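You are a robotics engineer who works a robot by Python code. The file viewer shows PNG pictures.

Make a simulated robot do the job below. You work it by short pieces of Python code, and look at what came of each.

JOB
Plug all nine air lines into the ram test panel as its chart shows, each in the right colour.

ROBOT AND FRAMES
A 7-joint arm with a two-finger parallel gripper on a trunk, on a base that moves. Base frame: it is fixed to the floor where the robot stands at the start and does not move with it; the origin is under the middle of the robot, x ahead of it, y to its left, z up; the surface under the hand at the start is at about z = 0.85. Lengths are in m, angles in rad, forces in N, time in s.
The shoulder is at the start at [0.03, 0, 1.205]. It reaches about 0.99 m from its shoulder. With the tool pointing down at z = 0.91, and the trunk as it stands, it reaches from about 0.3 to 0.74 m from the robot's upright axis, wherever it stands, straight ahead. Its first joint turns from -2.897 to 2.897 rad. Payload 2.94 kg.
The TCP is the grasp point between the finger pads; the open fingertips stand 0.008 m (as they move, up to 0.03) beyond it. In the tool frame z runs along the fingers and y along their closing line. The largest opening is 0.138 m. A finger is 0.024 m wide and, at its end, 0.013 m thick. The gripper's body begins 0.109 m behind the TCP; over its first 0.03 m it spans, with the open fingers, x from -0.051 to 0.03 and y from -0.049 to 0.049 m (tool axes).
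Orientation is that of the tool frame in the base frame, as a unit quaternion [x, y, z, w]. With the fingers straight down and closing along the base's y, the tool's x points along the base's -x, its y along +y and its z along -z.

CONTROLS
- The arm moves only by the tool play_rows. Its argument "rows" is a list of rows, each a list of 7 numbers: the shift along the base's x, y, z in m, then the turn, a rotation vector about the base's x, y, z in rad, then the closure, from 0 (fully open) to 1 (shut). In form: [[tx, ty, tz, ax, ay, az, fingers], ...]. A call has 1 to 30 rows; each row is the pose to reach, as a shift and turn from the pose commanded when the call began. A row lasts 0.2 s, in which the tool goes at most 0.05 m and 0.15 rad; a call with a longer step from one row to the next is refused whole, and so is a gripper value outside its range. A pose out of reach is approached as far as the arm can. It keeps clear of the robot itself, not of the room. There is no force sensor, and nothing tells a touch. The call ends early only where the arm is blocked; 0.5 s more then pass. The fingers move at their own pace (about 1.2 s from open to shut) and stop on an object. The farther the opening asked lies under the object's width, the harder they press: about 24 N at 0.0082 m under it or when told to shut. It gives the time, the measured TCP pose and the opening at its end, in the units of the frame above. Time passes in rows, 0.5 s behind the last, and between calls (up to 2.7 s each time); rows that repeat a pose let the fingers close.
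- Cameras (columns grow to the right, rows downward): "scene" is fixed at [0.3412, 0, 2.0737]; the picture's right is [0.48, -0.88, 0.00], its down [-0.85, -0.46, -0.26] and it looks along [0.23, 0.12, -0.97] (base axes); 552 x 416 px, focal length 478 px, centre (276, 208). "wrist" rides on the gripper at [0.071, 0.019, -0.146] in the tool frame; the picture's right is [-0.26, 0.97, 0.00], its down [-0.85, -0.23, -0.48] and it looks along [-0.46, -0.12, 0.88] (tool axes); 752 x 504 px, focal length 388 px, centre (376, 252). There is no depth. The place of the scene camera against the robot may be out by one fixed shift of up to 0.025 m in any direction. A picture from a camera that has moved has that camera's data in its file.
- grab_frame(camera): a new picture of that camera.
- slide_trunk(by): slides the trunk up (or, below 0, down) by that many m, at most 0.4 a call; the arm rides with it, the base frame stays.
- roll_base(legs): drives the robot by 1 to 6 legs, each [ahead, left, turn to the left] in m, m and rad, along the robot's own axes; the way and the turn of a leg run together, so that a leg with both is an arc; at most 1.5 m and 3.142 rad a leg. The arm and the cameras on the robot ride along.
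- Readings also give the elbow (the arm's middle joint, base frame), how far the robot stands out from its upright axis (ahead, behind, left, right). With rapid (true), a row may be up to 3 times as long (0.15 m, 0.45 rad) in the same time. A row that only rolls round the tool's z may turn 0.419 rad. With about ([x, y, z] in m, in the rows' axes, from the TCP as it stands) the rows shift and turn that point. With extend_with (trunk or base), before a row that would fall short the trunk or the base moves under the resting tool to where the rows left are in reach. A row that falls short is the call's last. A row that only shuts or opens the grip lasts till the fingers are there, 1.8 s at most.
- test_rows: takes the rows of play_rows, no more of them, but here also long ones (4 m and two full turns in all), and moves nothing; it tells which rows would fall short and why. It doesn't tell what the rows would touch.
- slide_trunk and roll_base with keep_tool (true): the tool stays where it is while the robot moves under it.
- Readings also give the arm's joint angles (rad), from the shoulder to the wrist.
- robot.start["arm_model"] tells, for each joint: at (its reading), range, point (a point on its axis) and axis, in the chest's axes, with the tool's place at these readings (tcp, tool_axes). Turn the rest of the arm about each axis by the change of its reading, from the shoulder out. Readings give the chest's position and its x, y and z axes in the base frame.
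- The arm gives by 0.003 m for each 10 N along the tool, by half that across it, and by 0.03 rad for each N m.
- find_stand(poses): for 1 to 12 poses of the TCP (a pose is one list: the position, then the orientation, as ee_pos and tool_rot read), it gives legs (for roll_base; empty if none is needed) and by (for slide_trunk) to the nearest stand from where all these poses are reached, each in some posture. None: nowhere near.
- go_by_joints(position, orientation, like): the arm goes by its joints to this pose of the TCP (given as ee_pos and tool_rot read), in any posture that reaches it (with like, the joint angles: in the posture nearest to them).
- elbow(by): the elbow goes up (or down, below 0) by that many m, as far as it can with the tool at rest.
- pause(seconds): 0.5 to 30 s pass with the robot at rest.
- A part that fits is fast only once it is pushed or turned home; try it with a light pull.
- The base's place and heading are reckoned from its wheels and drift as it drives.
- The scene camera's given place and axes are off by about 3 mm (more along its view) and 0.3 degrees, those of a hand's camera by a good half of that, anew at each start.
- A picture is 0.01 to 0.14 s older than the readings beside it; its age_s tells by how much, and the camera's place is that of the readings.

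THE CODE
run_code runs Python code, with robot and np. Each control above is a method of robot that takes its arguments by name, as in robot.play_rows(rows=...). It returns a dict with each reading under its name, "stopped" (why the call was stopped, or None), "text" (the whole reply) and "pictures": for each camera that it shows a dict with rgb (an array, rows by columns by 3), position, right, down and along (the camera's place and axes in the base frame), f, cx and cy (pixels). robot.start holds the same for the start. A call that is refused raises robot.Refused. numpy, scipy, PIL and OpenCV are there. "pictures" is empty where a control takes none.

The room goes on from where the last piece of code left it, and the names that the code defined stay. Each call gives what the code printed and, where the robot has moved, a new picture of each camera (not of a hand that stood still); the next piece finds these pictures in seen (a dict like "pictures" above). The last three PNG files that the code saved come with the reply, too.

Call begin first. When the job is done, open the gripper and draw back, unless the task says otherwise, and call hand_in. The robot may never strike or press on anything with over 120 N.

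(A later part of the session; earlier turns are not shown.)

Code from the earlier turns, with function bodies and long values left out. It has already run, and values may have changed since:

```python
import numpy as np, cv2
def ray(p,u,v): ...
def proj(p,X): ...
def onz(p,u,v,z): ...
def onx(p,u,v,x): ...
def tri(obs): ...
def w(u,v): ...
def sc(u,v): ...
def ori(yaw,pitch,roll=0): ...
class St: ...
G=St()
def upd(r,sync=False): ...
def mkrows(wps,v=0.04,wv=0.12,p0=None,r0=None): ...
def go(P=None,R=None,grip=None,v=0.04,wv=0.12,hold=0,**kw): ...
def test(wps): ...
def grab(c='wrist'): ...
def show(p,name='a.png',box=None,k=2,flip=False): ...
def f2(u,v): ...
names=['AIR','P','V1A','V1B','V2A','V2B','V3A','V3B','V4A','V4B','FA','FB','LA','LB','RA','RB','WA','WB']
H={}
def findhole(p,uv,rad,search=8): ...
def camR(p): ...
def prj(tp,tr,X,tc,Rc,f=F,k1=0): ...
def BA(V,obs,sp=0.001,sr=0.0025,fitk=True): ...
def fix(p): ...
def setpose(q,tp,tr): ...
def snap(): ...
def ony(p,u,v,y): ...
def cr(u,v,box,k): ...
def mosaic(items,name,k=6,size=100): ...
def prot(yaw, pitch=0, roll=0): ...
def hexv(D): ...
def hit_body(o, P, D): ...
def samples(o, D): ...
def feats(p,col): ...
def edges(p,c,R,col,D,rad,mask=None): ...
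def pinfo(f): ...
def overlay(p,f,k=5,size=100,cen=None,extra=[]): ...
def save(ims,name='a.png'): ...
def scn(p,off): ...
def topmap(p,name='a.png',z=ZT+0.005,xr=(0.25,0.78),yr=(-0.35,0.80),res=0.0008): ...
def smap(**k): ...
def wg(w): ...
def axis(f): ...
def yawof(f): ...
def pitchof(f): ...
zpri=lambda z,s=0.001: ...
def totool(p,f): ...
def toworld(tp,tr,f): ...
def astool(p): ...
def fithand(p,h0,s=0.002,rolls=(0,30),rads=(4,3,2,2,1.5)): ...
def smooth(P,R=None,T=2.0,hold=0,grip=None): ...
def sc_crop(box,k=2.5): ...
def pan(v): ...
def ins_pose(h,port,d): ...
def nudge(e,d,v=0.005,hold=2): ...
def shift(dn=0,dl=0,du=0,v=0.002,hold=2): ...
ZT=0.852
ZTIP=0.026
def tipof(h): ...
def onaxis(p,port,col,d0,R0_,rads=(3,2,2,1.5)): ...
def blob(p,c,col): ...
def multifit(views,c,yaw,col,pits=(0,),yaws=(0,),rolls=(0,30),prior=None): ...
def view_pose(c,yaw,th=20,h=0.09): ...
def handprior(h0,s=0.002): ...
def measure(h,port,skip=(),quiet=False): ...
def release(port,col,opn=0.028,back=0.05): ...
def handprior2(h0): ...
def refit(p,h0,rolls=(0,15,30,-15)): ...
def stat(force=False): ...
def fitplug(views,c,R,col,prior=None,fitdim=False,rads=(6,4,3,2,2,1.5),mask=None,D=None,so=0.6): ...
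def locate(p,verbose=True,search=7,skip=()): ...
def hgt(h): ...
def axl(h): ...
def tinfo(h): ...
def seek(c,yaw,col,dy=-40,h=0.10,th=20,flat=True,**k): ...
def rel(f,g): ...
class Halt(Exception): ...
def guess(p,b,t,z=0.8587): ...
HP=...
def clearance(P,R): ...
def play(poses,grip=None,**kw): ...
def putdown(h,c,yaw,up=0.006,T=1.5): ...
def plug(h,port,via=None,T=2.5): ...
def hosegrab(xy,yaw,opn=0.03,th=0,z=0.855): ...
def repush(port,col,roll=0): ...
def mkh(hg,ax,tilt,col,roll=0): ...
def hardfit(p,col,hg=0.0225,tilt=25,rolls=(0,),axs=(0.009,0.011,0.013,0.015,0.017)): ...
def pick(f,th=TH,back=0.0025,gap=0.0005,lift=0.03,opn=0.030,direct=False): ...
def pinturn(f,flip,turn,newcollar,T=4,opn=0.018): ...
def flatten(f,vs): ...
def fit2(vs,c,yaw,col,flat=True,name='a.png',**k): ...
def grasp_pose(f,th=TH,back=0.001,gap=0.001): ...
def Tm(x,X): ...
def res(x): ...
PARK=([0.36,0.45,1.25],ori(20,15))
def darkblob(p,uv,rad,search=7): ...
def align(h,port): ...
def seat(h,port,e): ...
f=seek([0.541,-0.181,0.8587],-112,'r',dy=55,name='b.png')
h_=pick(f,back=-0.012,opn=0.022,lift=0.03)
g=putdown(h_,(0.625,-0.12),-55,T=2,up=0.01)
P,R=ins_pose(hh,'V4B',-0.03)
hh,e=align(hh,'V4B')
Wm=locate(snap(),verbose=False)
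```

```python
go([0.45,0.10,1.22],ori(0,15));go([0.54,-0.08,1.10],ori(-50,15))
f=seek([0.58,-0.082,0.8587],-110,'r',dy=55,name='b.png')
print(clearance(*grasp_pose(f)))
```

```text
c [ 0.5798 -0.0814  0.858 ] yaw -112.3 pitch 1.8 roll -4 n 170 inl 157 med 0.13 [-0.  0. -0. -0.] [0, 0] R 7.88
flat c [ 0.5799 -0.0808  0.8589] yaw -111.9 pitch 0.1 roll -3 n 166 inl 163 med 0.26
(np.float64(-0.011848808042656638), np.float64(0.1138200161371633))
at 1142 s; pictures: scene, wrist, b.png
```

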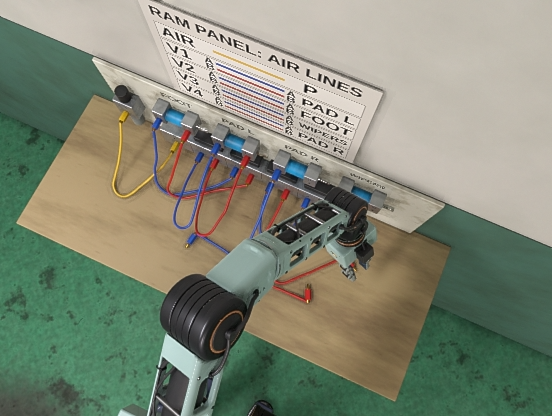

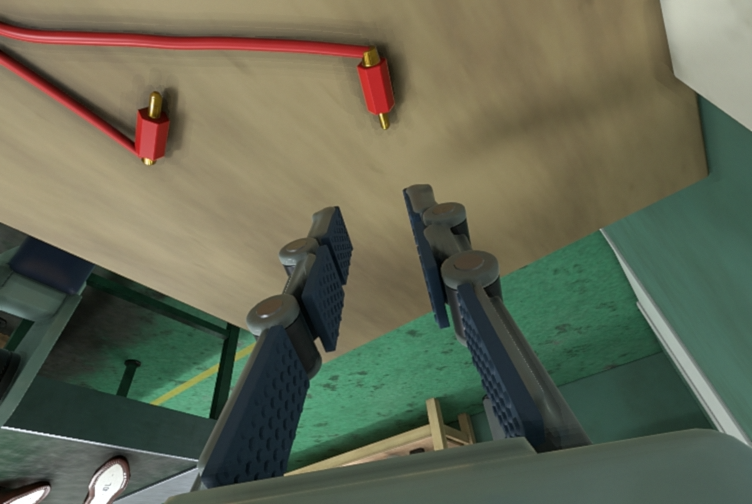

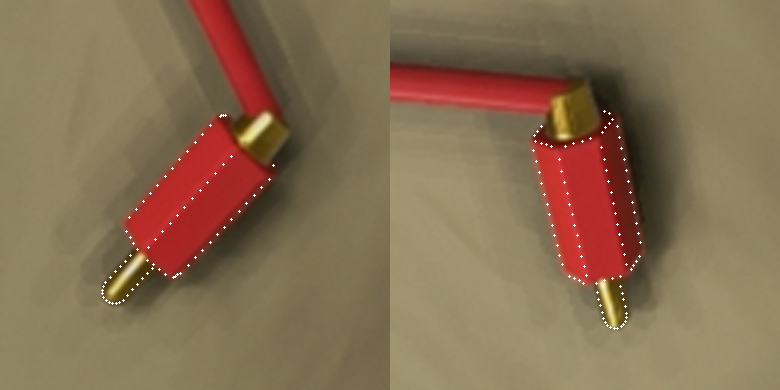

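```python
print(clearance(*grasp_pose(f,th=5,back=-0.005)))
h_=pick(f,th=5,back=-0.005,opn=0.026,lift=0.005)
g=putdown(h_,(0.585,-0.065),-35,T=2.5)
go(G.cp+[0,0,0.02])
hh=pick(g,opn=0.028,lift=0.04)
smooth([0.57,-0.02,1.02],ori(-10,25),T=2.5)
hh=plug(hh,'RB',via=[0.56,0.06,1.08],T=2.5)
go([0.52,0.09,1.18],ori(4,15));go(*PARK);_=smap(name='c.png',yr=(-0.3,0.45),res=0.0008)
```

```text
(np.float64(0.016791625933801225), np.float64(0.12860911293233057))
near c [ 0.5806 -0.0816  0.859 ] yaw -112.1 pitch 0.2 roll 1 n 87 inl 75 med 0.29
open c [ 4.1  0.2 23.5] h 23.7 ax -1.9 tilt 5.3 side 0.1 inl 79/88 nh 0 dz 1.6
shut c [ 4.2 -0.1 24.1] h 24.3 ax -2.0 tilt 5.2 side 0.7 inl 56/67 w 0.0161
lift c [ 4.2 -0.  24.2] h 24.5 ax -2.0 tilt 5.2 side 0.8 inl 58/69 w 0.0161
down c [ 0.5887 -0.0684  0.8587] yaw -44.0 pitch -0.7 roll 1 n 93 inl 91 med 0.22
near c [ 0.5879 -0.0685  0.8589] yaw -44.3 pitch -0.5 roll 1 n 70 inl 63 med 0.28
open c [-2.1 -0.4 26.1] h 22.7 ax 13.0 tilt 25.1 side -0.0 inl 60/69 nh 0 dz 0.3
shut c [-2.5  0.  25.3] h 21.9 ax 12.9 tilt 25.0 side 0.7 inl 42/56 w 0.0159
lift c [-2.5  0.1 25.2] h 21.7 ax 13.0 tilt 25.3 side 0.6 inl 46/54 w 0.0159
RB: tip [-14.3   1.4   0.2] yaw -0.2 pitch -0.2 nh 2 lag [-0.6 -0.  -0.5]
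refit c [-2.4  0.3 25.4] h 22.0 ax 12.9 tilt 24.8 side 0.2 inl 42/47 w 0.0159
hole shift mm [0.  0.4 0. ]
  -> [-14.2   1.7   0.3]
RB: tip [-3.4 -0.3 -0.3] yaw -0.7 pitch 0.1 nh 2 lag [-0.6 -0.6 -0.7]
RB: tip [ 6.7 -0.  -0. ] yaw -0.6 pitch 0.1 nh 2 lag [0.8 0.8 0.4]
RB: tip [13.3  0.  -0.6] yaw -0.7 pitch -0.4 nh 2 lag [ 4.5  0.2 -0.3]
RB: tip [13.3  0.1 -0.5] yaw -0.7 pitch -1.0 nh 2 lag [ 8.3  0.2 -0.6]
RB: tip [13.6 -0.2 -1. ] yaw -0.7 pitch -1.1 nh 2 lag [10.2  0.2 -0.7]
RB: tip [13.3 -0.  -0.5] yaw -0.5 pitch 0.1 nh 2 lag [-0.6  0.4 -0.1]
RB body centre from face -13.6 (flush = -13) inl 50 nh 2
at 1184 s; pictures: scene, wrist, a.png, c.png
```

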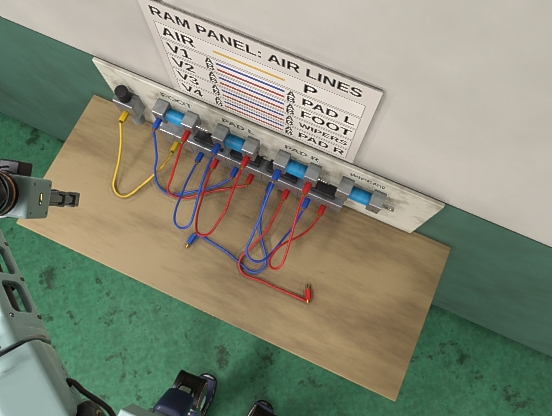

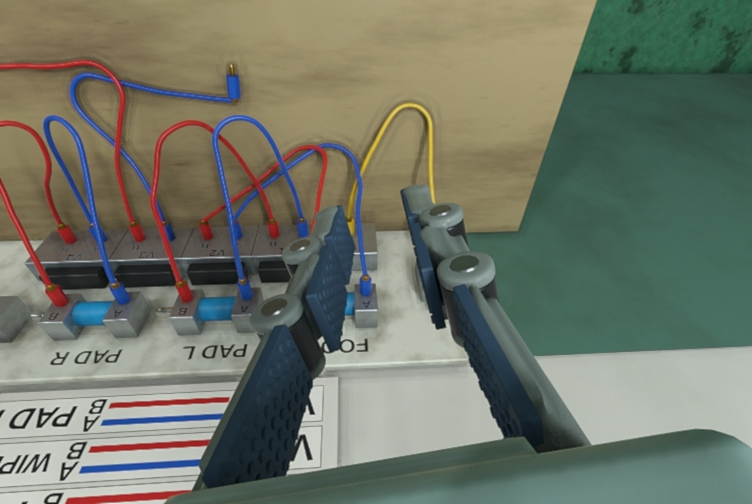

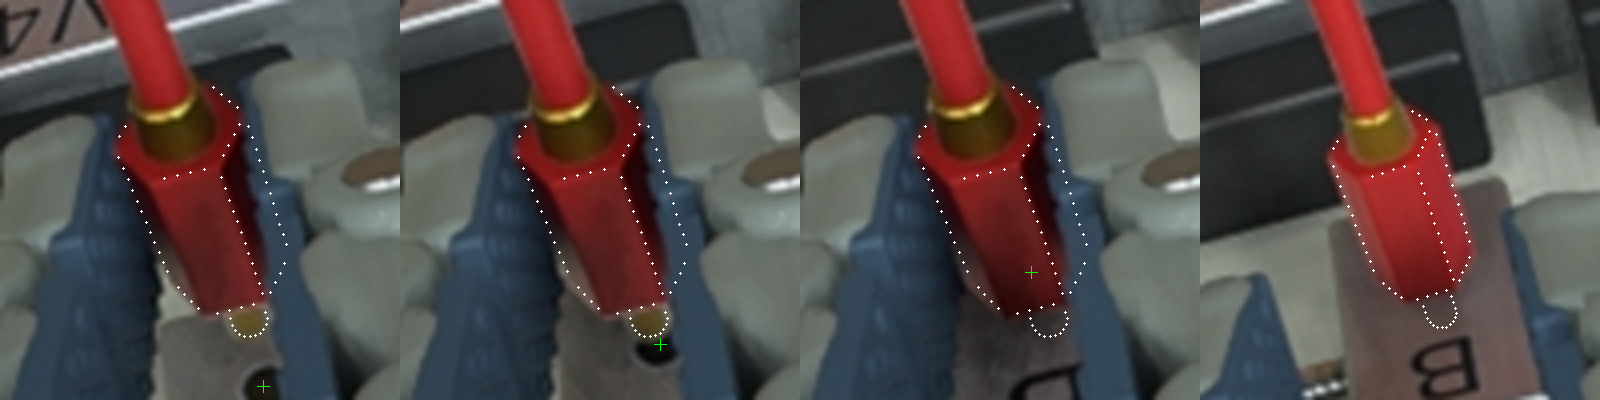

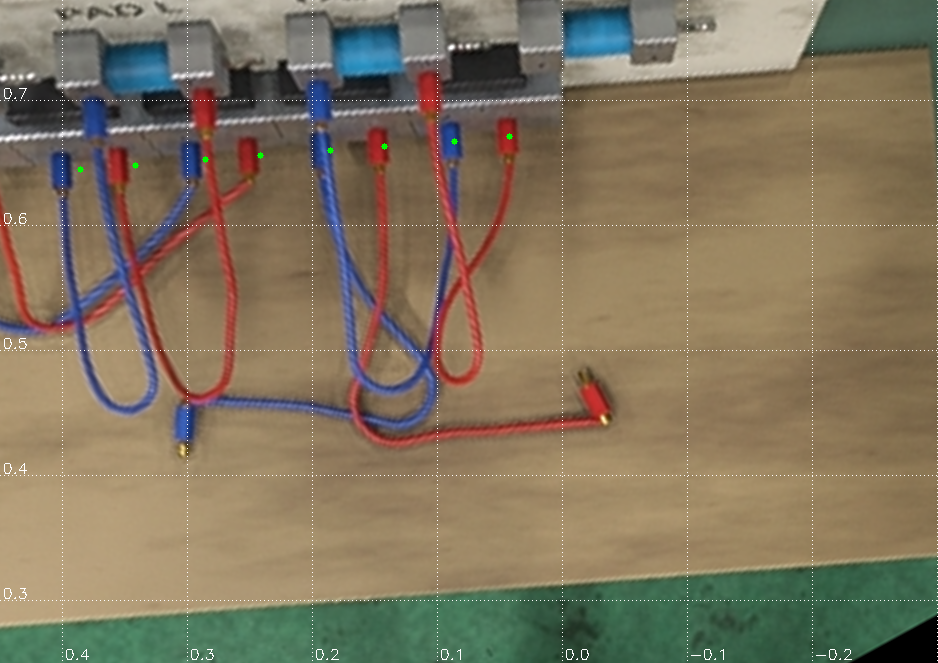

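```python
go([0.42,0.15,1.22],ori(0,15));go([0.45,-0.05,1.10],ori(0,15))
f=seek([0.462,-0.027,0.8587],25,'r',dy=-50,name='b.png',h=0.11)
h_=pick(f,back=-0.010,opn=0.025,lift=0.005)
g=putdown(h_,(0.545,-0.125),-45,T=3)
hh=pick(g,direct=True,opn=0.028,lift=0.04)
smooth([0.56,-0.11,0.99],ori(-20,25),T=2)
hh=plug(hh,'WB',via=[0.59,-0.08,1.06],T=2)
go([0.52,-0.05,1.18],ori(4,15));go([0.45,0.2,1.22]);go(*PARK);_=smap(name='c.png',yr=(-0.3,0.45),res=0.0008)
```

```text
c [ 0.461  -0.026   0.8554] yaw 28.6 pitch 0.4 roll -0 n 148 inl 146 med 0.12 [-0.2 -0.3 -0.1  0.3] [0, 0] R 7.86
flat c [ 0.4595 -0.026   0.8587] yaw 28.6 pitch -0.1 roll -1 n 143 inl 142 med 0.07
near c [ 0.4599 -0.0274  0.8588] yaw 28.4 pitch -0.1 roll 0 n 69 inl 67 med 0.20
open c [ 8.1  2.1 21.3] h 22.8 ax 1.6 tilt 25.0 side -0.0 inl 9/11 nh 0 dz 0.8
Traceback (most recent call last):
  File "code98", line 4, in <module>
    h_=pick(f,back=-0.010,opn=0.025,lift=0.005)
  File "code64", line 35, in pick
    if dz>0.004 or g['inl']<25: save([overlay(p1,g)]);raise Halt('finger rests on something, or bad fit')
                                                      ^^^^^^^^^^^^^^^^^^^^^^^^^^^^^^^^^^^^^^^^^^^^^^^^^^^
Halt: finger rests on something, or bad fit
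at 1195 s; pictures: scene, wrist, b.png, a.png
```

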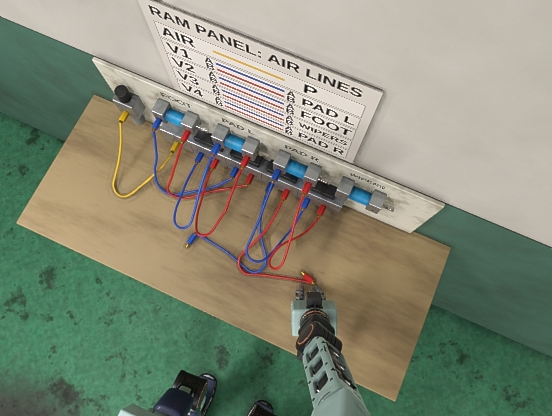

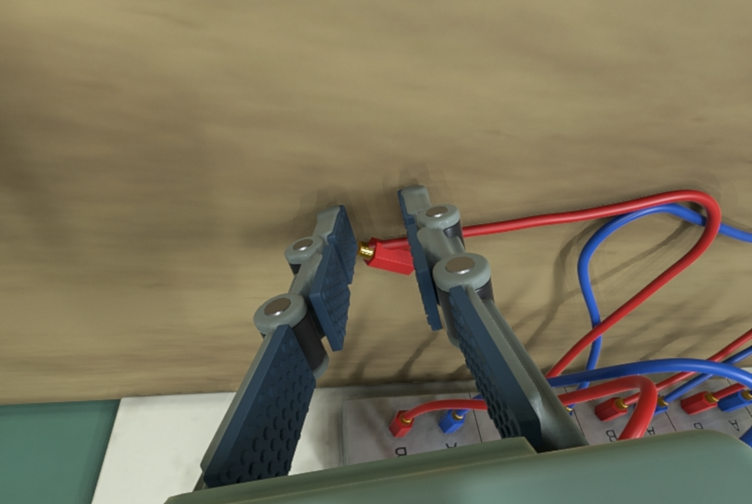

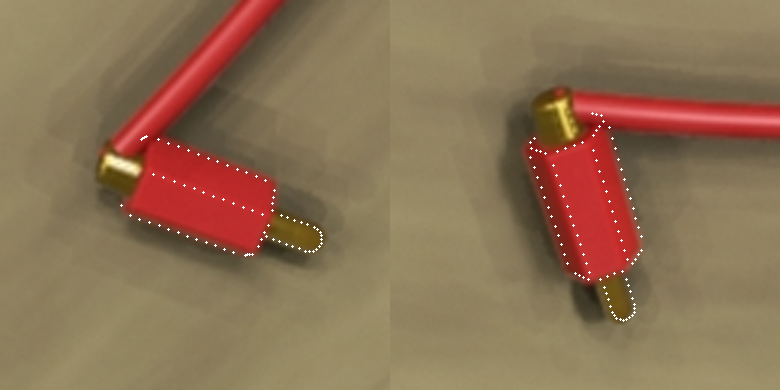

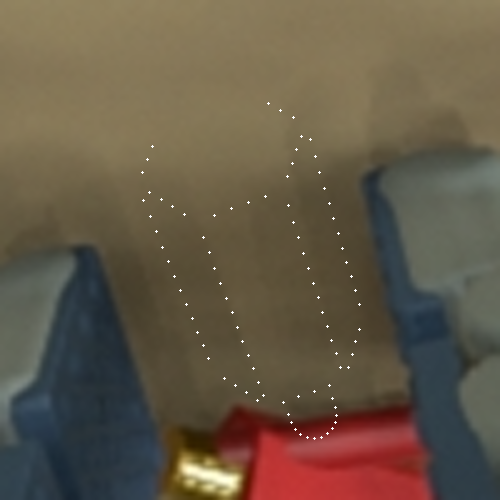

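```python
go(G.cp+[0,0,0.03],v=0.01,hold=1)
go(G.cp+[0,0,0.10],v=0.03,hold=2)
p=locate(snap(),verbose=False);show(p,'a.png',k=1.6)
print(stat(True))
```

```text
pos [ 0.4592 -0.0283  1.011 ] err mm [-0.7 -0.5  0.1] rot err 0.2 w 0.0255 q [1.124, 0.461, 0.845, 2.257, -0.129, 0.255, -0.688]
None
at 1198 s; pictures: scene, wrist, a.png
```

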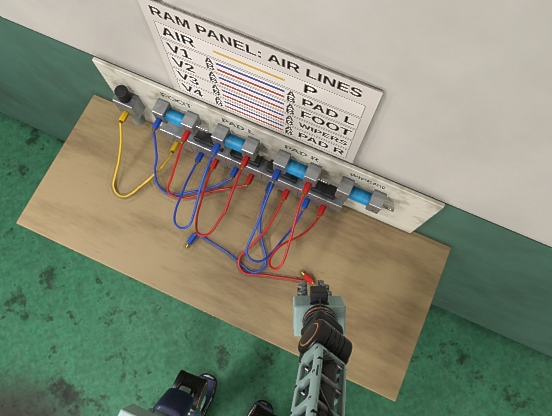

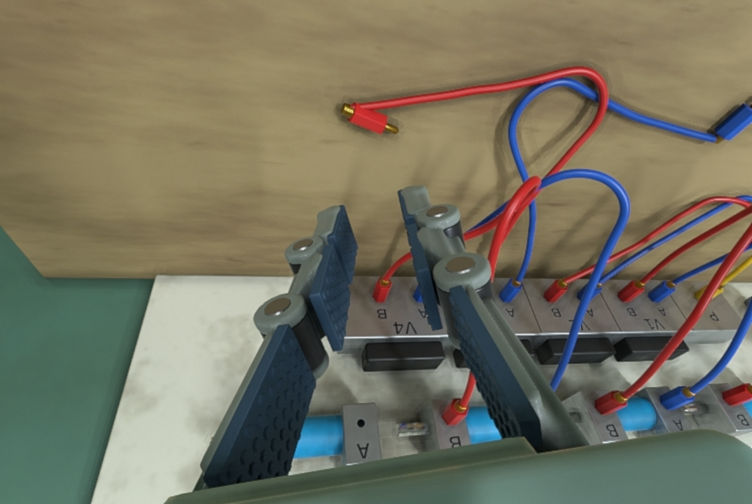

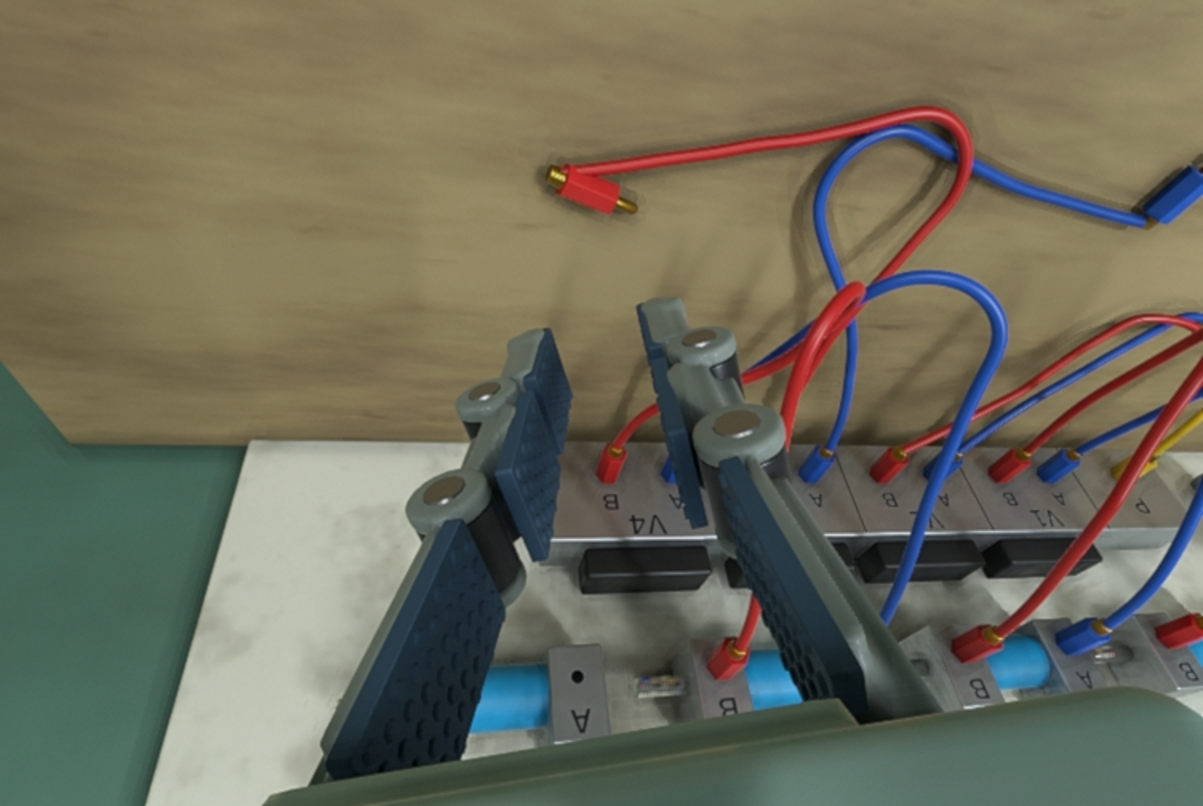

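```python
c,y=guess(p,(368,120),(397,130))
print(onz(p,450,94,0.855),onz(p,590,72,0.858))
f=seek(c,y,'r',dy=-50)
show(G.vs[-1],'c.png',k=1.4)
```

```text
guess [ 0.4984 -0.0065  0.8587] 80
[0.4687 0.0486 0.855 ] [0.4316 0.1422 0.858 ]
c [ 0.4964 -0.0075  0.8591] yaw 75.7 pitch 3.3 roll -0 n 160 inl 150 med 0.15 [-0.3 -0.6 -0.1  0.7] [0, 0] R 7.73
flat c [ 0.4969 -0.0076  0.8587] yaw 75.7 pitch -0.0 roll 1 n 158 inl 137 med 0.23
at 1202 s; pictures: scene, wrist, a.png, c.png
```

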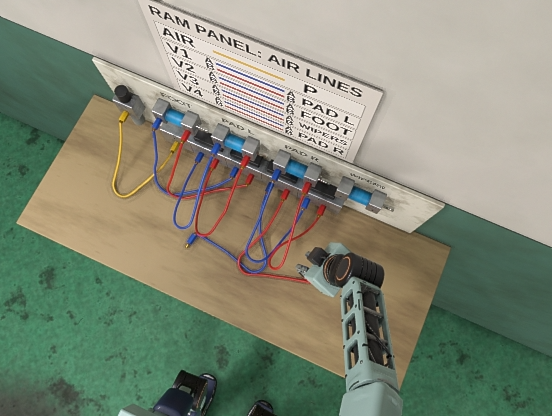

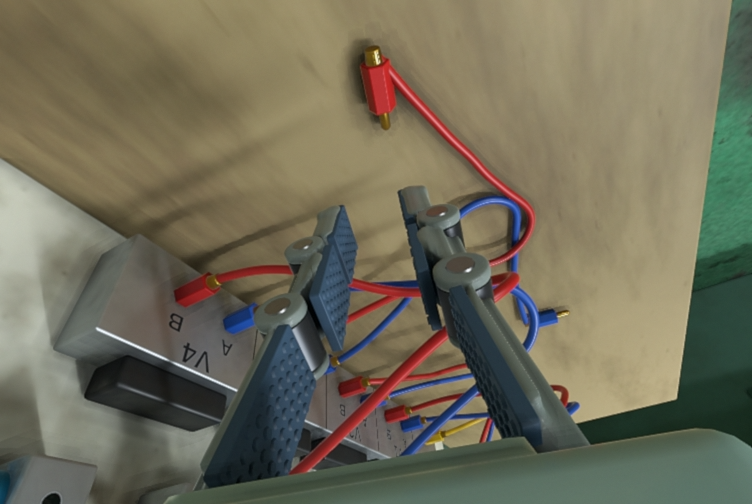

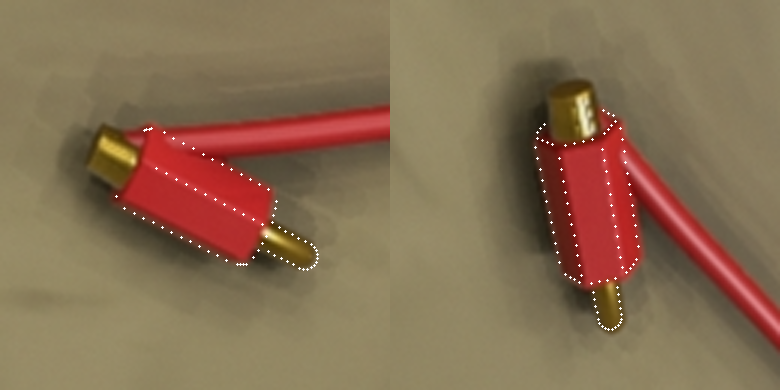

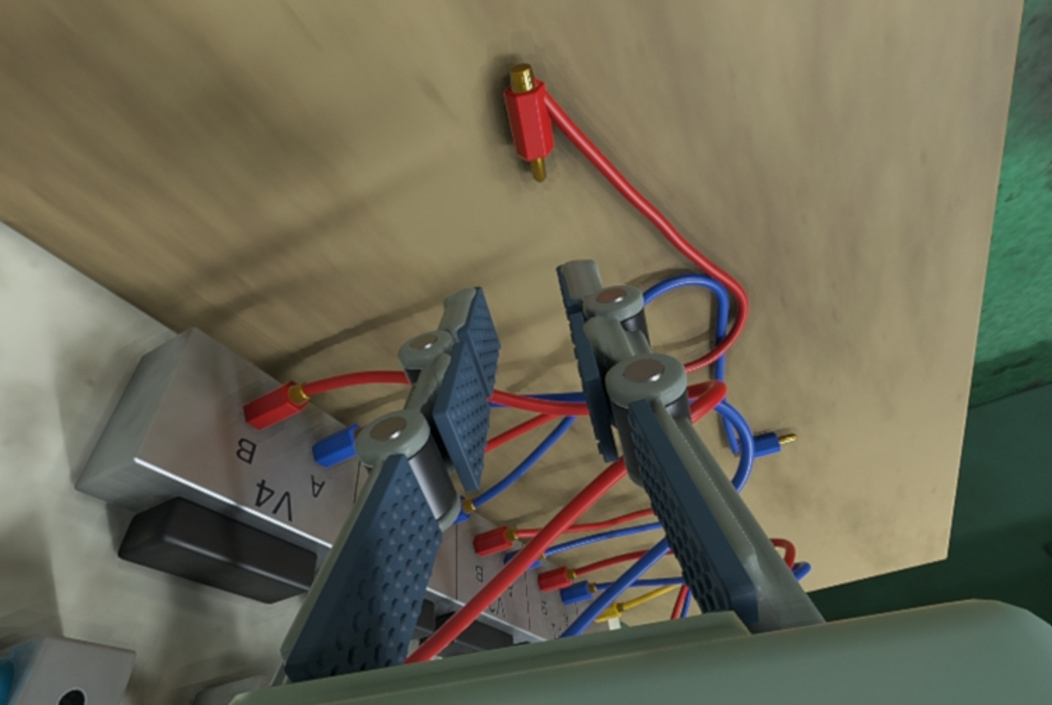

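```python
print({k:H[k].round(3) for k in names})
c,y=pinturn(f,False,-118,(0.515,-0.085),T=6,opn=0.015)
P,R=view_pose(c,y,20,0.10);go(P,R,hold=3)
p=locate(snap(),verbose=False);show(p,'a.png',k=1.4)
```

```text
{'AIR': array([0.629, 0.583, 0.973]), 'P': array([0.639, 0.456, 0.903]), 'V1A': array([0.645, 0.385, 0.903]), 'V1B': array([0.648, 0.341, 0.903]), 'V2A': array([0.652, 0.286, 0.903]), 'V2B': array([0.655, 0.242, 0.903]), 'V3A': array([0.66 , 0.186, 0.904]), 'V3B': array([0.663, 0.142, 0.904]), 'V4A': array([0.667, 0.086, 0.904]), 'V4B': array([0.67 , 0.042, 0.904]), 'FA': array([0.638, 0.476, 1.026]), 'FB': array([0.643, 0.4  , 1.026]), 'LA': array([0.65 , 0.322, 1.026]), 'LB': array([0.655, 0.246, 1.026]), 'RA': array([0.661, 0.167, 1.026]), 'RB': array([0.667, 0.091, 1.027]), 'WA': array([0.673, 0.013, 1.027]), 'WB': array([ 0.679, -0.063,  1.027])}
w 0.0057
at 1218 s; pictures: scene, wrist, b.png, a.png
```

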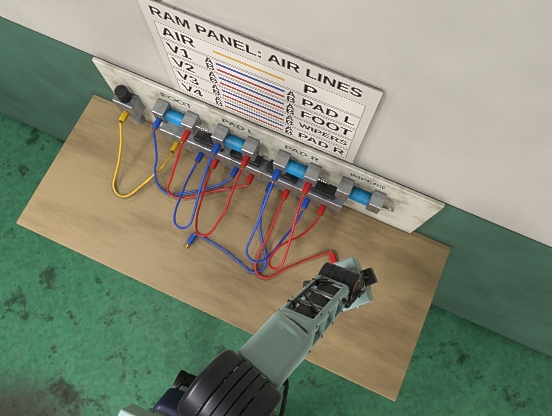

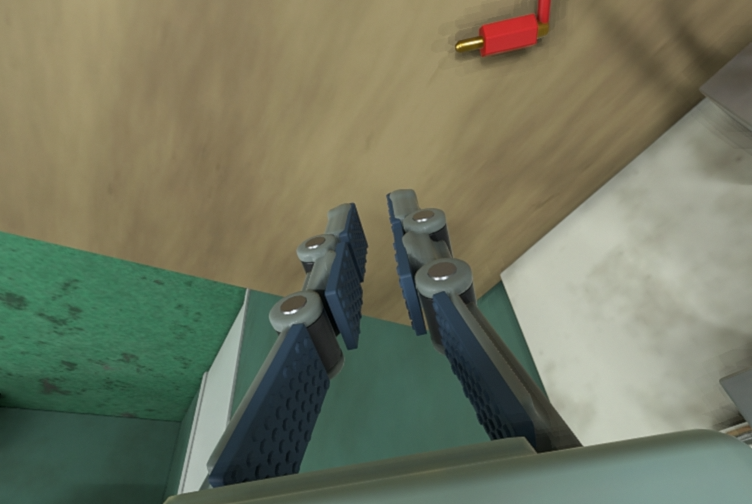

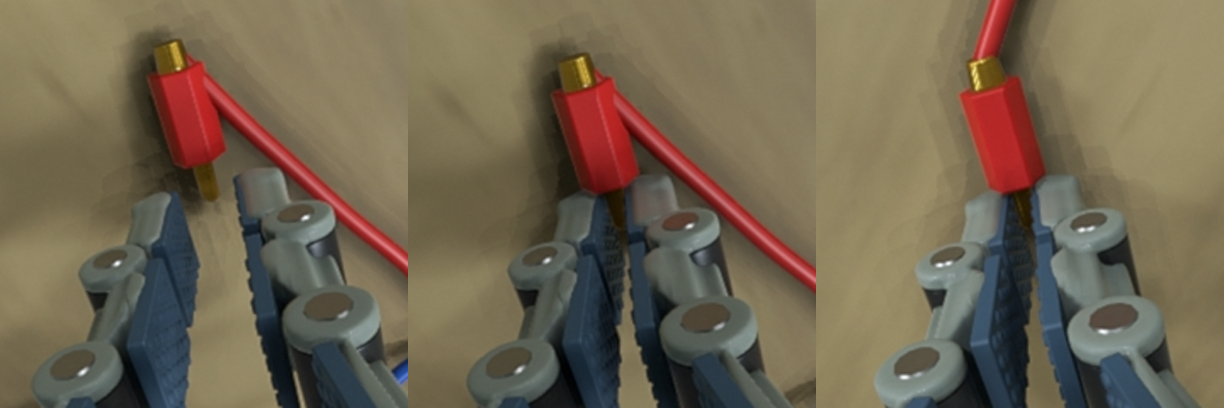

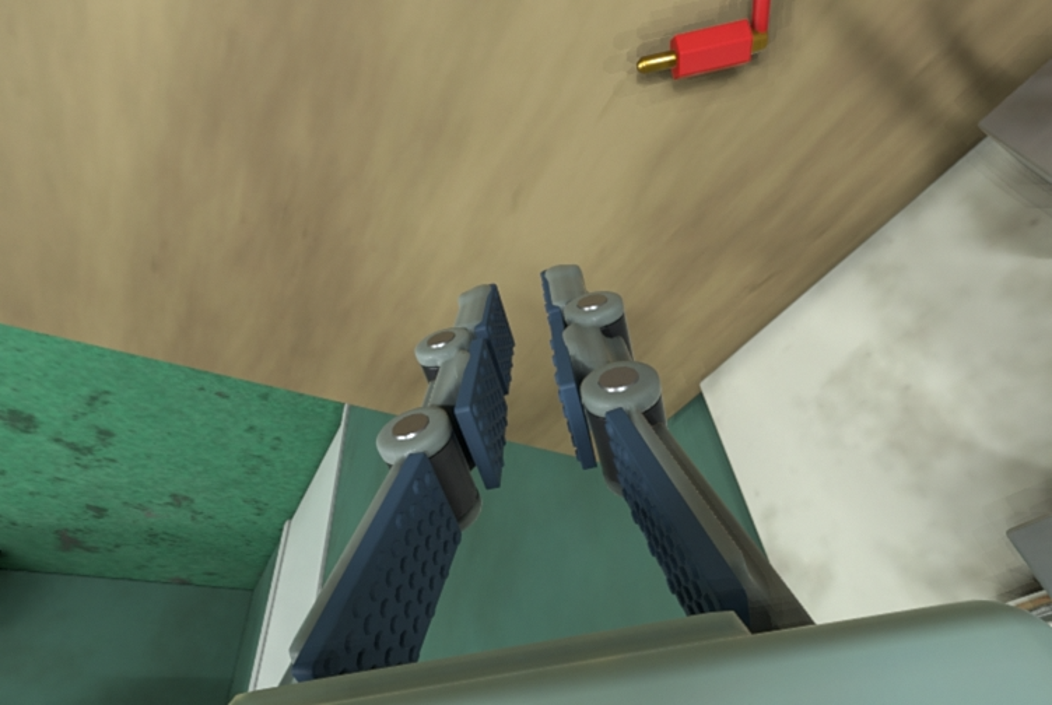

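```python
c,y=guess(p,(509,35),(457,47))
print(onz(p,545,2,0.856))
f=seek(c,y+0,'r',dy=50) if -125<y<170 else None
show(G.vs[0],'c.png',k=1.4)
```

```text
guess [ 0.5729 -0.0391  0.8587] -136
[ 0.5784 -0.0189  0.856 ]
at 1218 s; pictures: c.png
```

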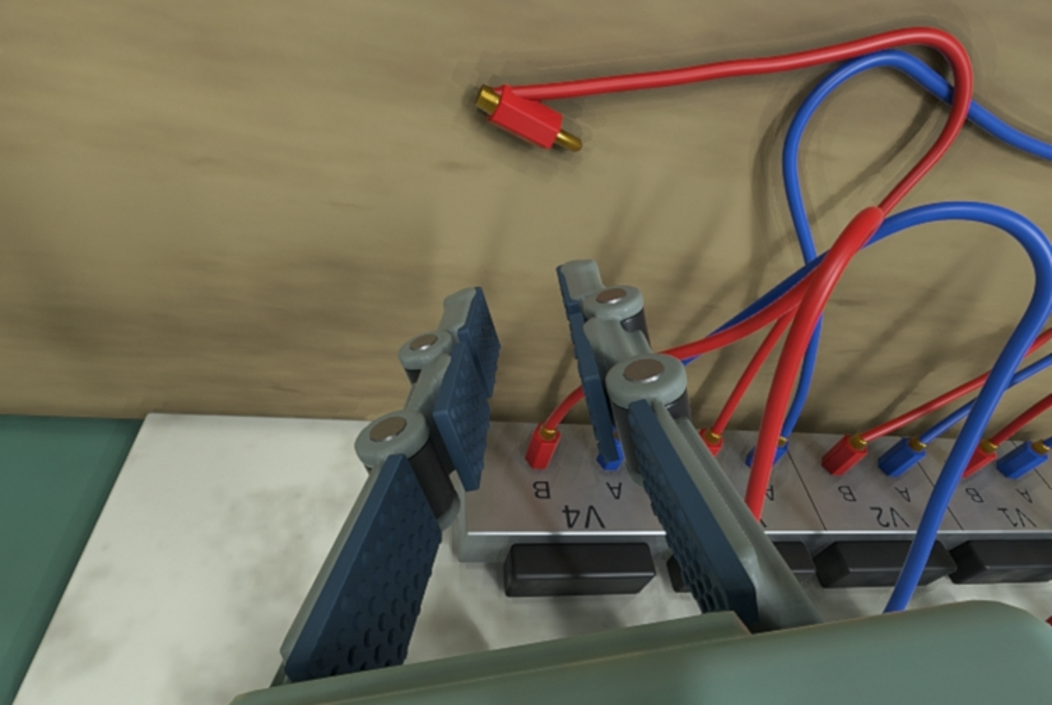

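```python
vs=[]
for y_,t_,h_ in ((-45,15,0.12),(10,20,0.12)):
    P,R=view_pose(c,y_,t_,h_);print(P,clearance(P,R))
    go(P,R,hold=3);vs.append(locate(snap(),verbose=False))
f=fit2(vs,c,y,'r')
show(vs[0],'b.png',k=1.4);show(vs[1],'c.png',k=1.4)
```

```text
[ 0.5762 -0.0604  0.9787] (np.float64(0.09292017443435285), np.float64(0.21941029695236913))
[ 0.5825 -0.0504  0.9787] (np.float64(0.12090270850500848), np.float64(0.21553895992870575))
c [ 0.5718 -0.0389  0.8594] yaw -135.2 pitch -1.1 roll -5 n 142 inl 139 med 0.16 [-0.4 -0.5 -0.3  0.5] [1, 1] R 7.62
flat c [ 0.5719 -0.0389  0.859 ] yaw -135.6 pitch -0.0 roll -5 n 141 inl 129 med 0.18
at 1222 s; pictures: scene, wrist, a.png, b.png, c.png
```

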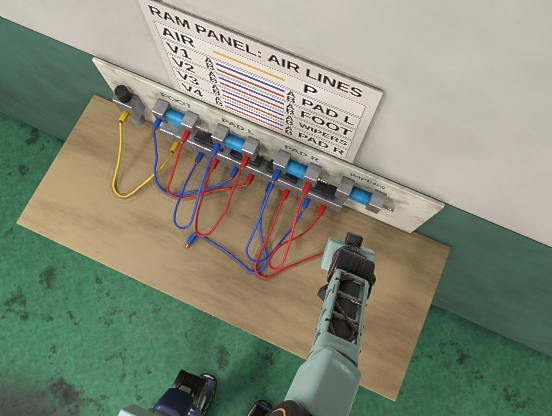

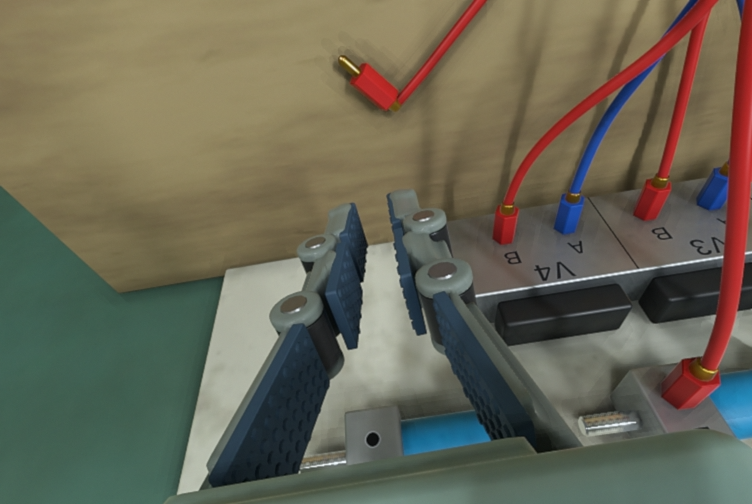

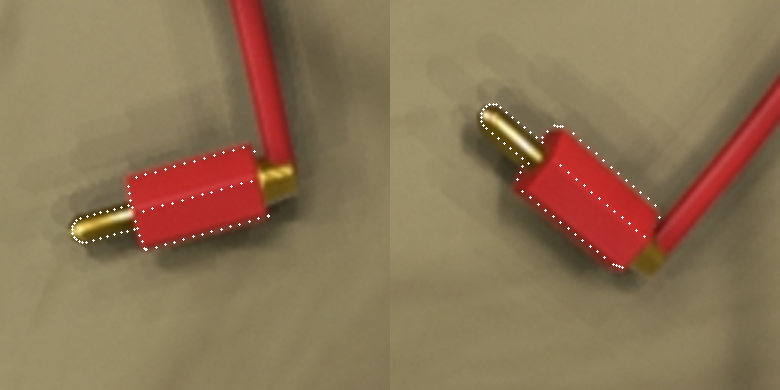

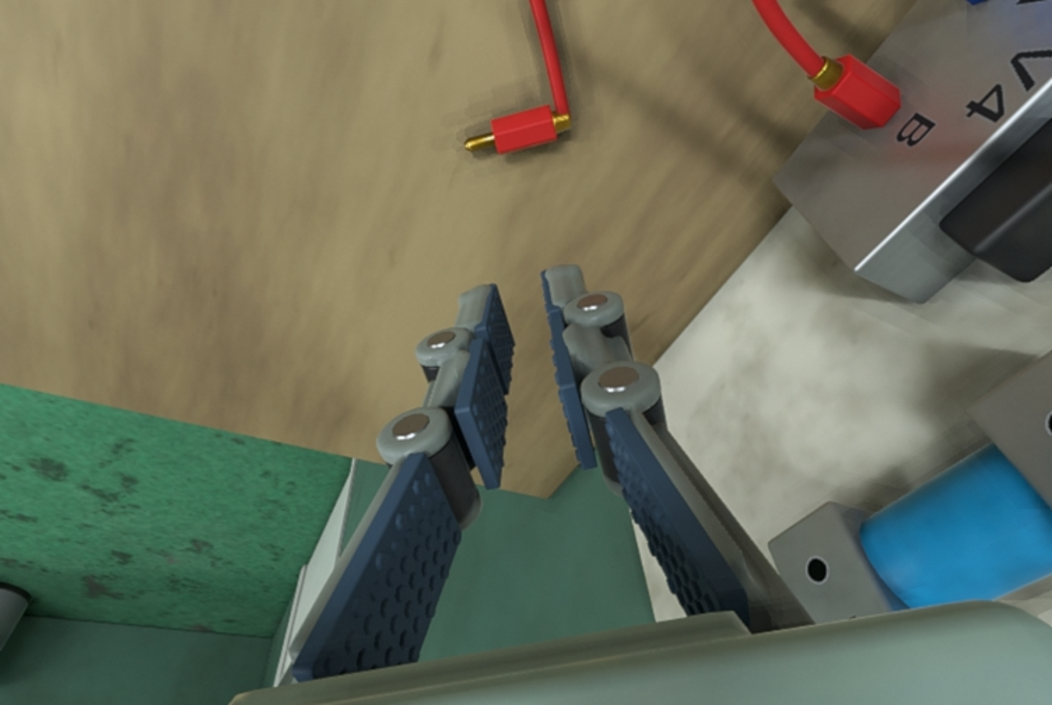

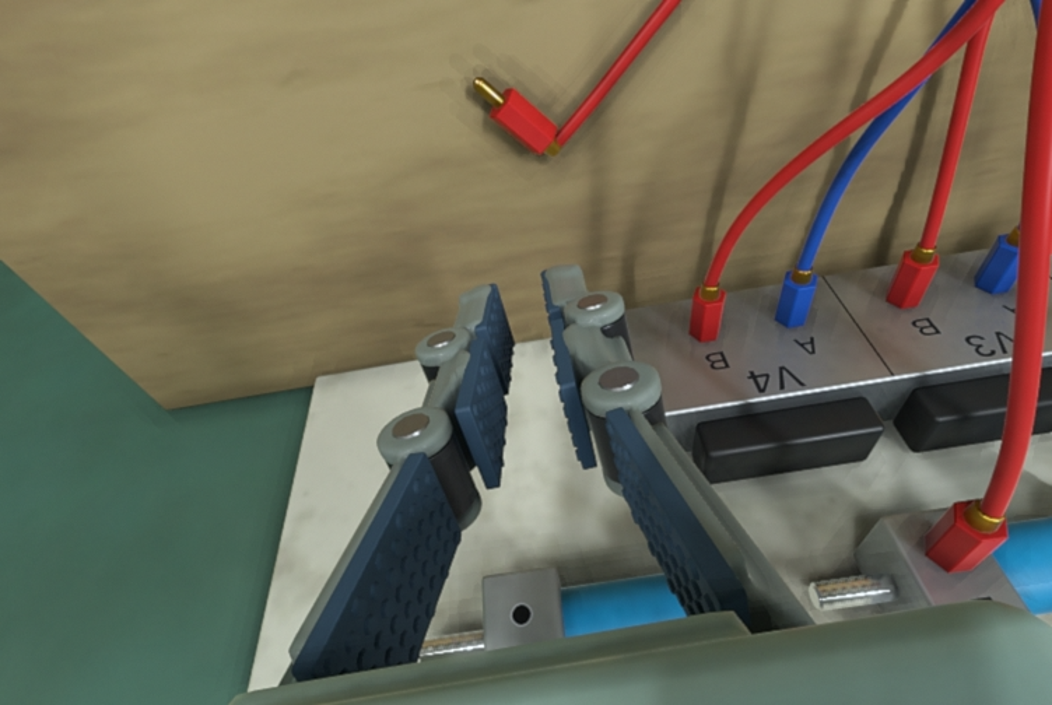

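```python
P,R=grasp_pose(f,5,-0.008,0.0005);print(P,clearance(P,R))
stat(True)
print([ (j['range']) for j in robot.start['arm_model']['joints']] if 'joints' in robot.start['arm_model'] else robot.start['arm_model'])
test([([0.56,-0.06,1.0],ori(-45,5)),([0.56,-0.06,1.0],ori(-90,5)),([0.56,-0.06,1.0],ori(-120,5)),(P+[0,0,0.1],R),(P,R)])
```

```text
[ 0.5677 -0.0431  0.8824] (np.float64(-0.0019439879574169405), np.float64(0.1286894370342594))
pos [ 0.5831 -0.0505  0.9797] err mm [ 0.6 -0.1  1. ] rot err 0.2 w 0.015 q [0.621, 0.665, 0.452, 1.826, -0.363, 0.396, -0.087]
{'at': [-0.65886, 0.07959, 0.08343, 1.69314, -0.00681, 1.36921, 0.74334], 'range': [[-2.86234, 2.86234], [-1.46608, 2.05949], [-2.56563, 2.56563], [0.03491, 2.56563], [-2.86234, 2.86234], [-2.00713, 2.00713], [-3.00197, 3.00197]], 'point': [[0.03, 0.0, -0.14], [0.03, 0.0, 0.0], [0.0368, 0.0053, 0.1077], [0.0777, 0.0406, 0.3562], [0.1637, 0.1193, 0.3672], [0.3354, 0.2771, 0.3196], [0.3354, 0.2771, 0.2496]], 'axis': [[0.0, 0.0, -1.0], [-0.6122, 0.7907, 0.0], [0.0628, 0.0487, 0.9968], [-0.6758, 0.7371, 0.0066], [0.7213, 0.6631, -0.2002], [-0.6768, 0.7362, 0.0], [0.0, 0.0, -1.0]], 'slides': [False, False, False, False, False, False, False], 'tcp': [0.3354, 0.2771, 0.0476], 'tool_axes': [[-1.0, 0.0, 0.0], [0.0, 1.0, 0.0], [0.0, 0.0, -1.0]]}
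every row is in reach
at 1222 s; pictures: scene, wrist
```

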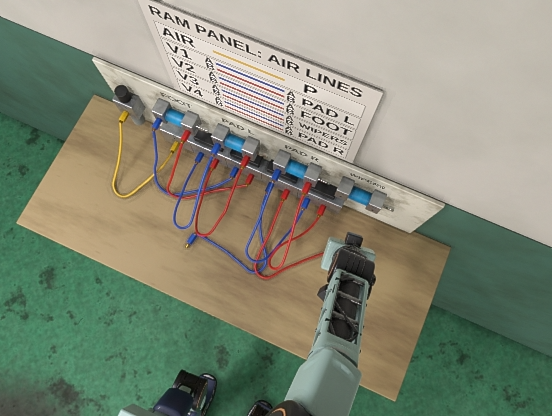

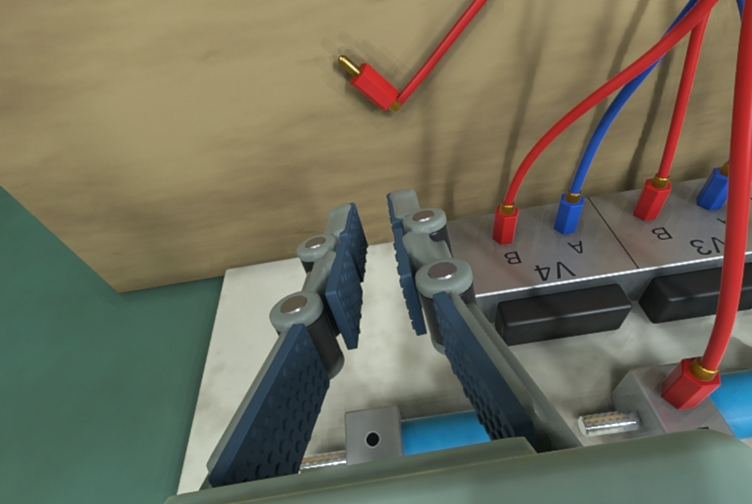

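```python
def pinpath(f,yend,cend,cmid,tend,T=7):
    a=axis(f)*[1,1,0];y0=yawof(f);col0=f['c']-0.019*a;col0[2]=0.8587
    P0=f['c']+0.0275*a;P0[2]=ZT+0.0012+ZTIP;R0_=ori(y0,0);loc=R0_.inv().apply(P0-col0)
    n=int(T/0.2);ps=[]
    for t in (1-np.cos(np.pi*np.arange(1,n+1)/n))/2:
        cc=(1-t)**2*col0[:2]+2*t*(1-t)*np.array(cmid)+t*t*np.array(cend)
        ti=tend*np.clip((t-0.25)/0.6,0,1);R=ori(y0+(yend-y0)*t,ti)
        ps.append((np.r_[cc,0.8587+0.002]+R.apply(loc),R))
    ps+=[(ps[-1][0]-[0,0,0.003],ps[-1][1])]*2
    return P0,R0_,ps
for tend in (12,15,18):
    P0,R0_,ps=pinpath(f,-12,(0.584,-0.029),(0.55,-0.055),tend)
    print(tend,P0,np.round(clearance(P0,R0_),3),[round(clearance(*q)[0],3) for q in ps[::2]])
g_=dict(f,c=np.array([0.584,-0.029,0.8587])+0.019*np.array([np.cos(np.radians(-12)),np.sin(np.radians(-12)),0]),R=prot(-12,0,0))
print(clearance(*grasp_pose(g_,25,0.0025,0.0005)))
print(HP)
```

```text
12 [ 0.5523 -0.0581  0.8792] [0.026 0.127] [np.float64(0.026), np.float64(0.028), np.float64(0.03), np.float64(0.035), np.float64(0.041), np.float64(0.049), np.float64(0.057), np.float64(0.059), np.float64(0.05), np.float64(0.038), np.float64(0.031), np.float64(0.027), np.float64(0.026), np.float64(0.025), np.float64(0.023), np.float64(0.023), np.float64(0.023), np.float64(0.022), np.float64(0.022)]
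15 [ 0.5523 -0.0581  0.8792] [0.026 0.127] [np.float64(0.026), np.float64(0.028), np.float64(0.03), np.float64(0.035), np.float64(0.041), np.float64(0.049), np.float64(0.057), np.float64(0.059), np.float64(0.049), np.float64(0.04), np.float64(0.034), np.float64(0.031), np.float64(0.031), np.float64(0.031), np.float64(0.03), np.float64(0.03), np.float64(0.03), np.float64(0.03), np.float64(0.03)]
18 [ 0.5523 -0.0581  0.8792] [0.026 0.127] [np.float64(0.026), np.float64(0.028), np.float64(0.03), np.float64(0.035), np.float64(0.041), np.float64(0.049), np.float64(0.057), np.float64(0.059), np.float64(0.05), np.float64(0.041), np.float64(0.036), np.float64(0.035), np.float64(0.037), np.float64(0.038), np.float64(0.037), np.float64(0.037), np.float64(0.037), np.float64(0.037), np.float64(0.037)]
(np.float64(0.0811089780374663), np.float64(0.11342692638139573))
[[-0.04  -0.049 -0.109]
 [-0.04  -0.049 -0.17 ]
 [-0.04   0.049 -0.109]
 [-0.04   0.049 -0.17 ]
 [ 0.03  -0.049 -0.109]
 [ 0.03  -0.049 -0.17 ]
 [ 0.03   0.049 -0.109]
 [ 0.03   0.049 -0.17 ]
 [-0.051 -0.022 -0.12 ]
 [-0.051 -0.022 -0.16 ]
 [-0.051  0.022 -0.12 ]
 [-0.051  0.022 -0.16 ]
 [ 0.062  0.002 -0.178]
 [ 0.062  0.002 -0.142]
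 [ 0.062  0.038 -0.178]
 [ 0.062  0.038 -0.142]
 [ 0.098  0.002 -0.178]
 [ 0.098  0.002 -0.142]
 [ 0.098  0.038 -0.178]
 [ 0.098  0.038 -0.142]
 [-0.04  -0.05  -0.29 ]
 [-0.04   0.05  -0.29 ]
 [ 0.04  -0.05  -0.29 ]
 [ 0.04   0.05  -0.29 ]
 [-0.015 -0.04  -0.1  ]
 [-0.015  0.04  -0.1  ]
 [ 0.015 -0.04  -0.1  ]
 [ 0.015  0.04  -0.1  ]]
at 1222 s; pictures: none, as the robot has not moved
```

```python
P0,R0_,ps=pinpath(f,-12,(0.584,-0.029),(0.55,-0.055),12)
go([0.52,-0.09,1.0],ori(-40,5),grip=wg(0.017))
go([0.52,-0.09,1.0],ori(-90,0));go([0.52,-0.09,0.98],R0_)
go(P0+[0,0,0.05]);go(P0+[0,0,0.02],hold=2);pa=snap()
go(P0,v=0.006,hold=1);go(grip=1,hold=2);pb=snap();w_=G.last['gripper_width'];print('w',w_)
if not 0.003<w_<0.008: raise Halt('missed pin')
play(ps);stat();pc=snap()
save([cv2.resize(q['rgb'][90:330,250:490],None,fx=1.7,fy=1.7,interpolation=cv2.INTER_CUBIC) for q in(pa,pb,pc)],'b.png')
```

```text
w 0.0057
at 1240 s; pictures: scene, wrist, b.png
```

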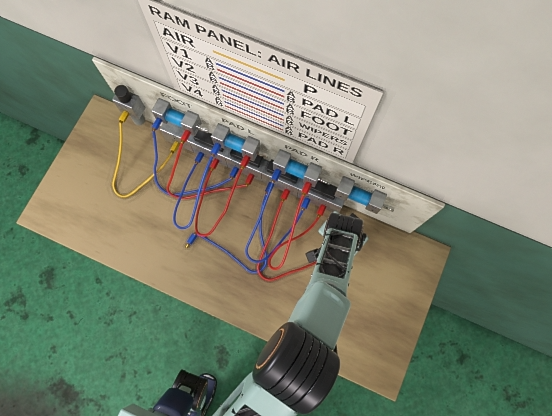

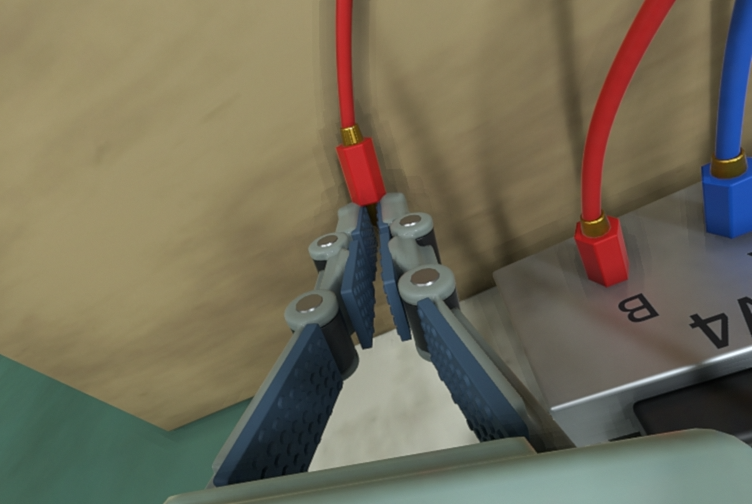

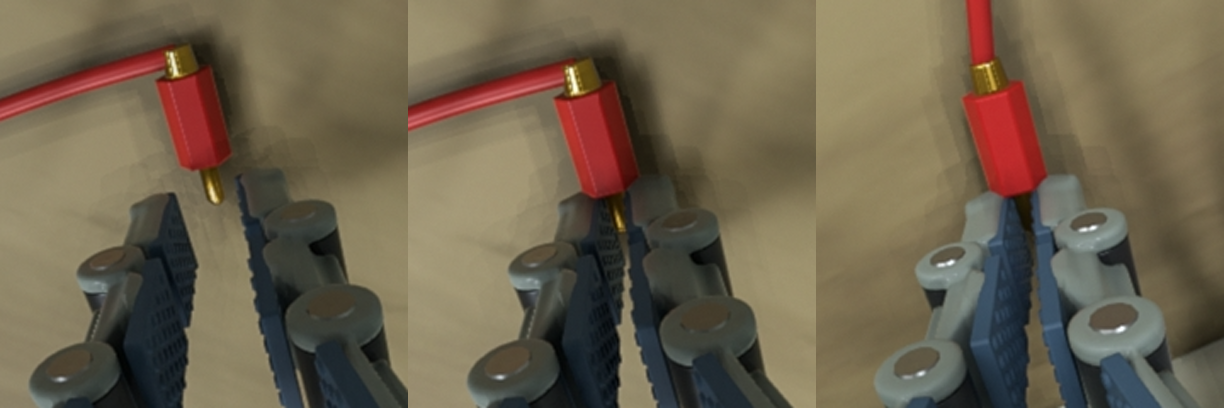

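```python
go(grip=wg(0.012),hold=3);go(grip=wg(0.028),hold=2)
go(G.cp+G.cr.apply([0,0,-0.012]),v=0.006,hold=1)
P,R=grasp_pose(g_,25,0.0025,0.0005)
go(P+R.apply([0,0,-0.03]),R,v=0.015,hold=3)
p=locate(snap(),verbose=False)
f=multifit([p],g_['c'],-12,'r',prior=zpri(0.8587,0.0002),yaws=(0,-15,15));print(pinfo(f))
save([overlay(p,f,k=4)])
```

```text
c [ 0.6028 -0.0251  0.8587] yaw -41.4 pitch -0.2 roll -4 n 61 inl 57 med 0.17
at 1245 s; pictures: scene, wrist, a.png
```

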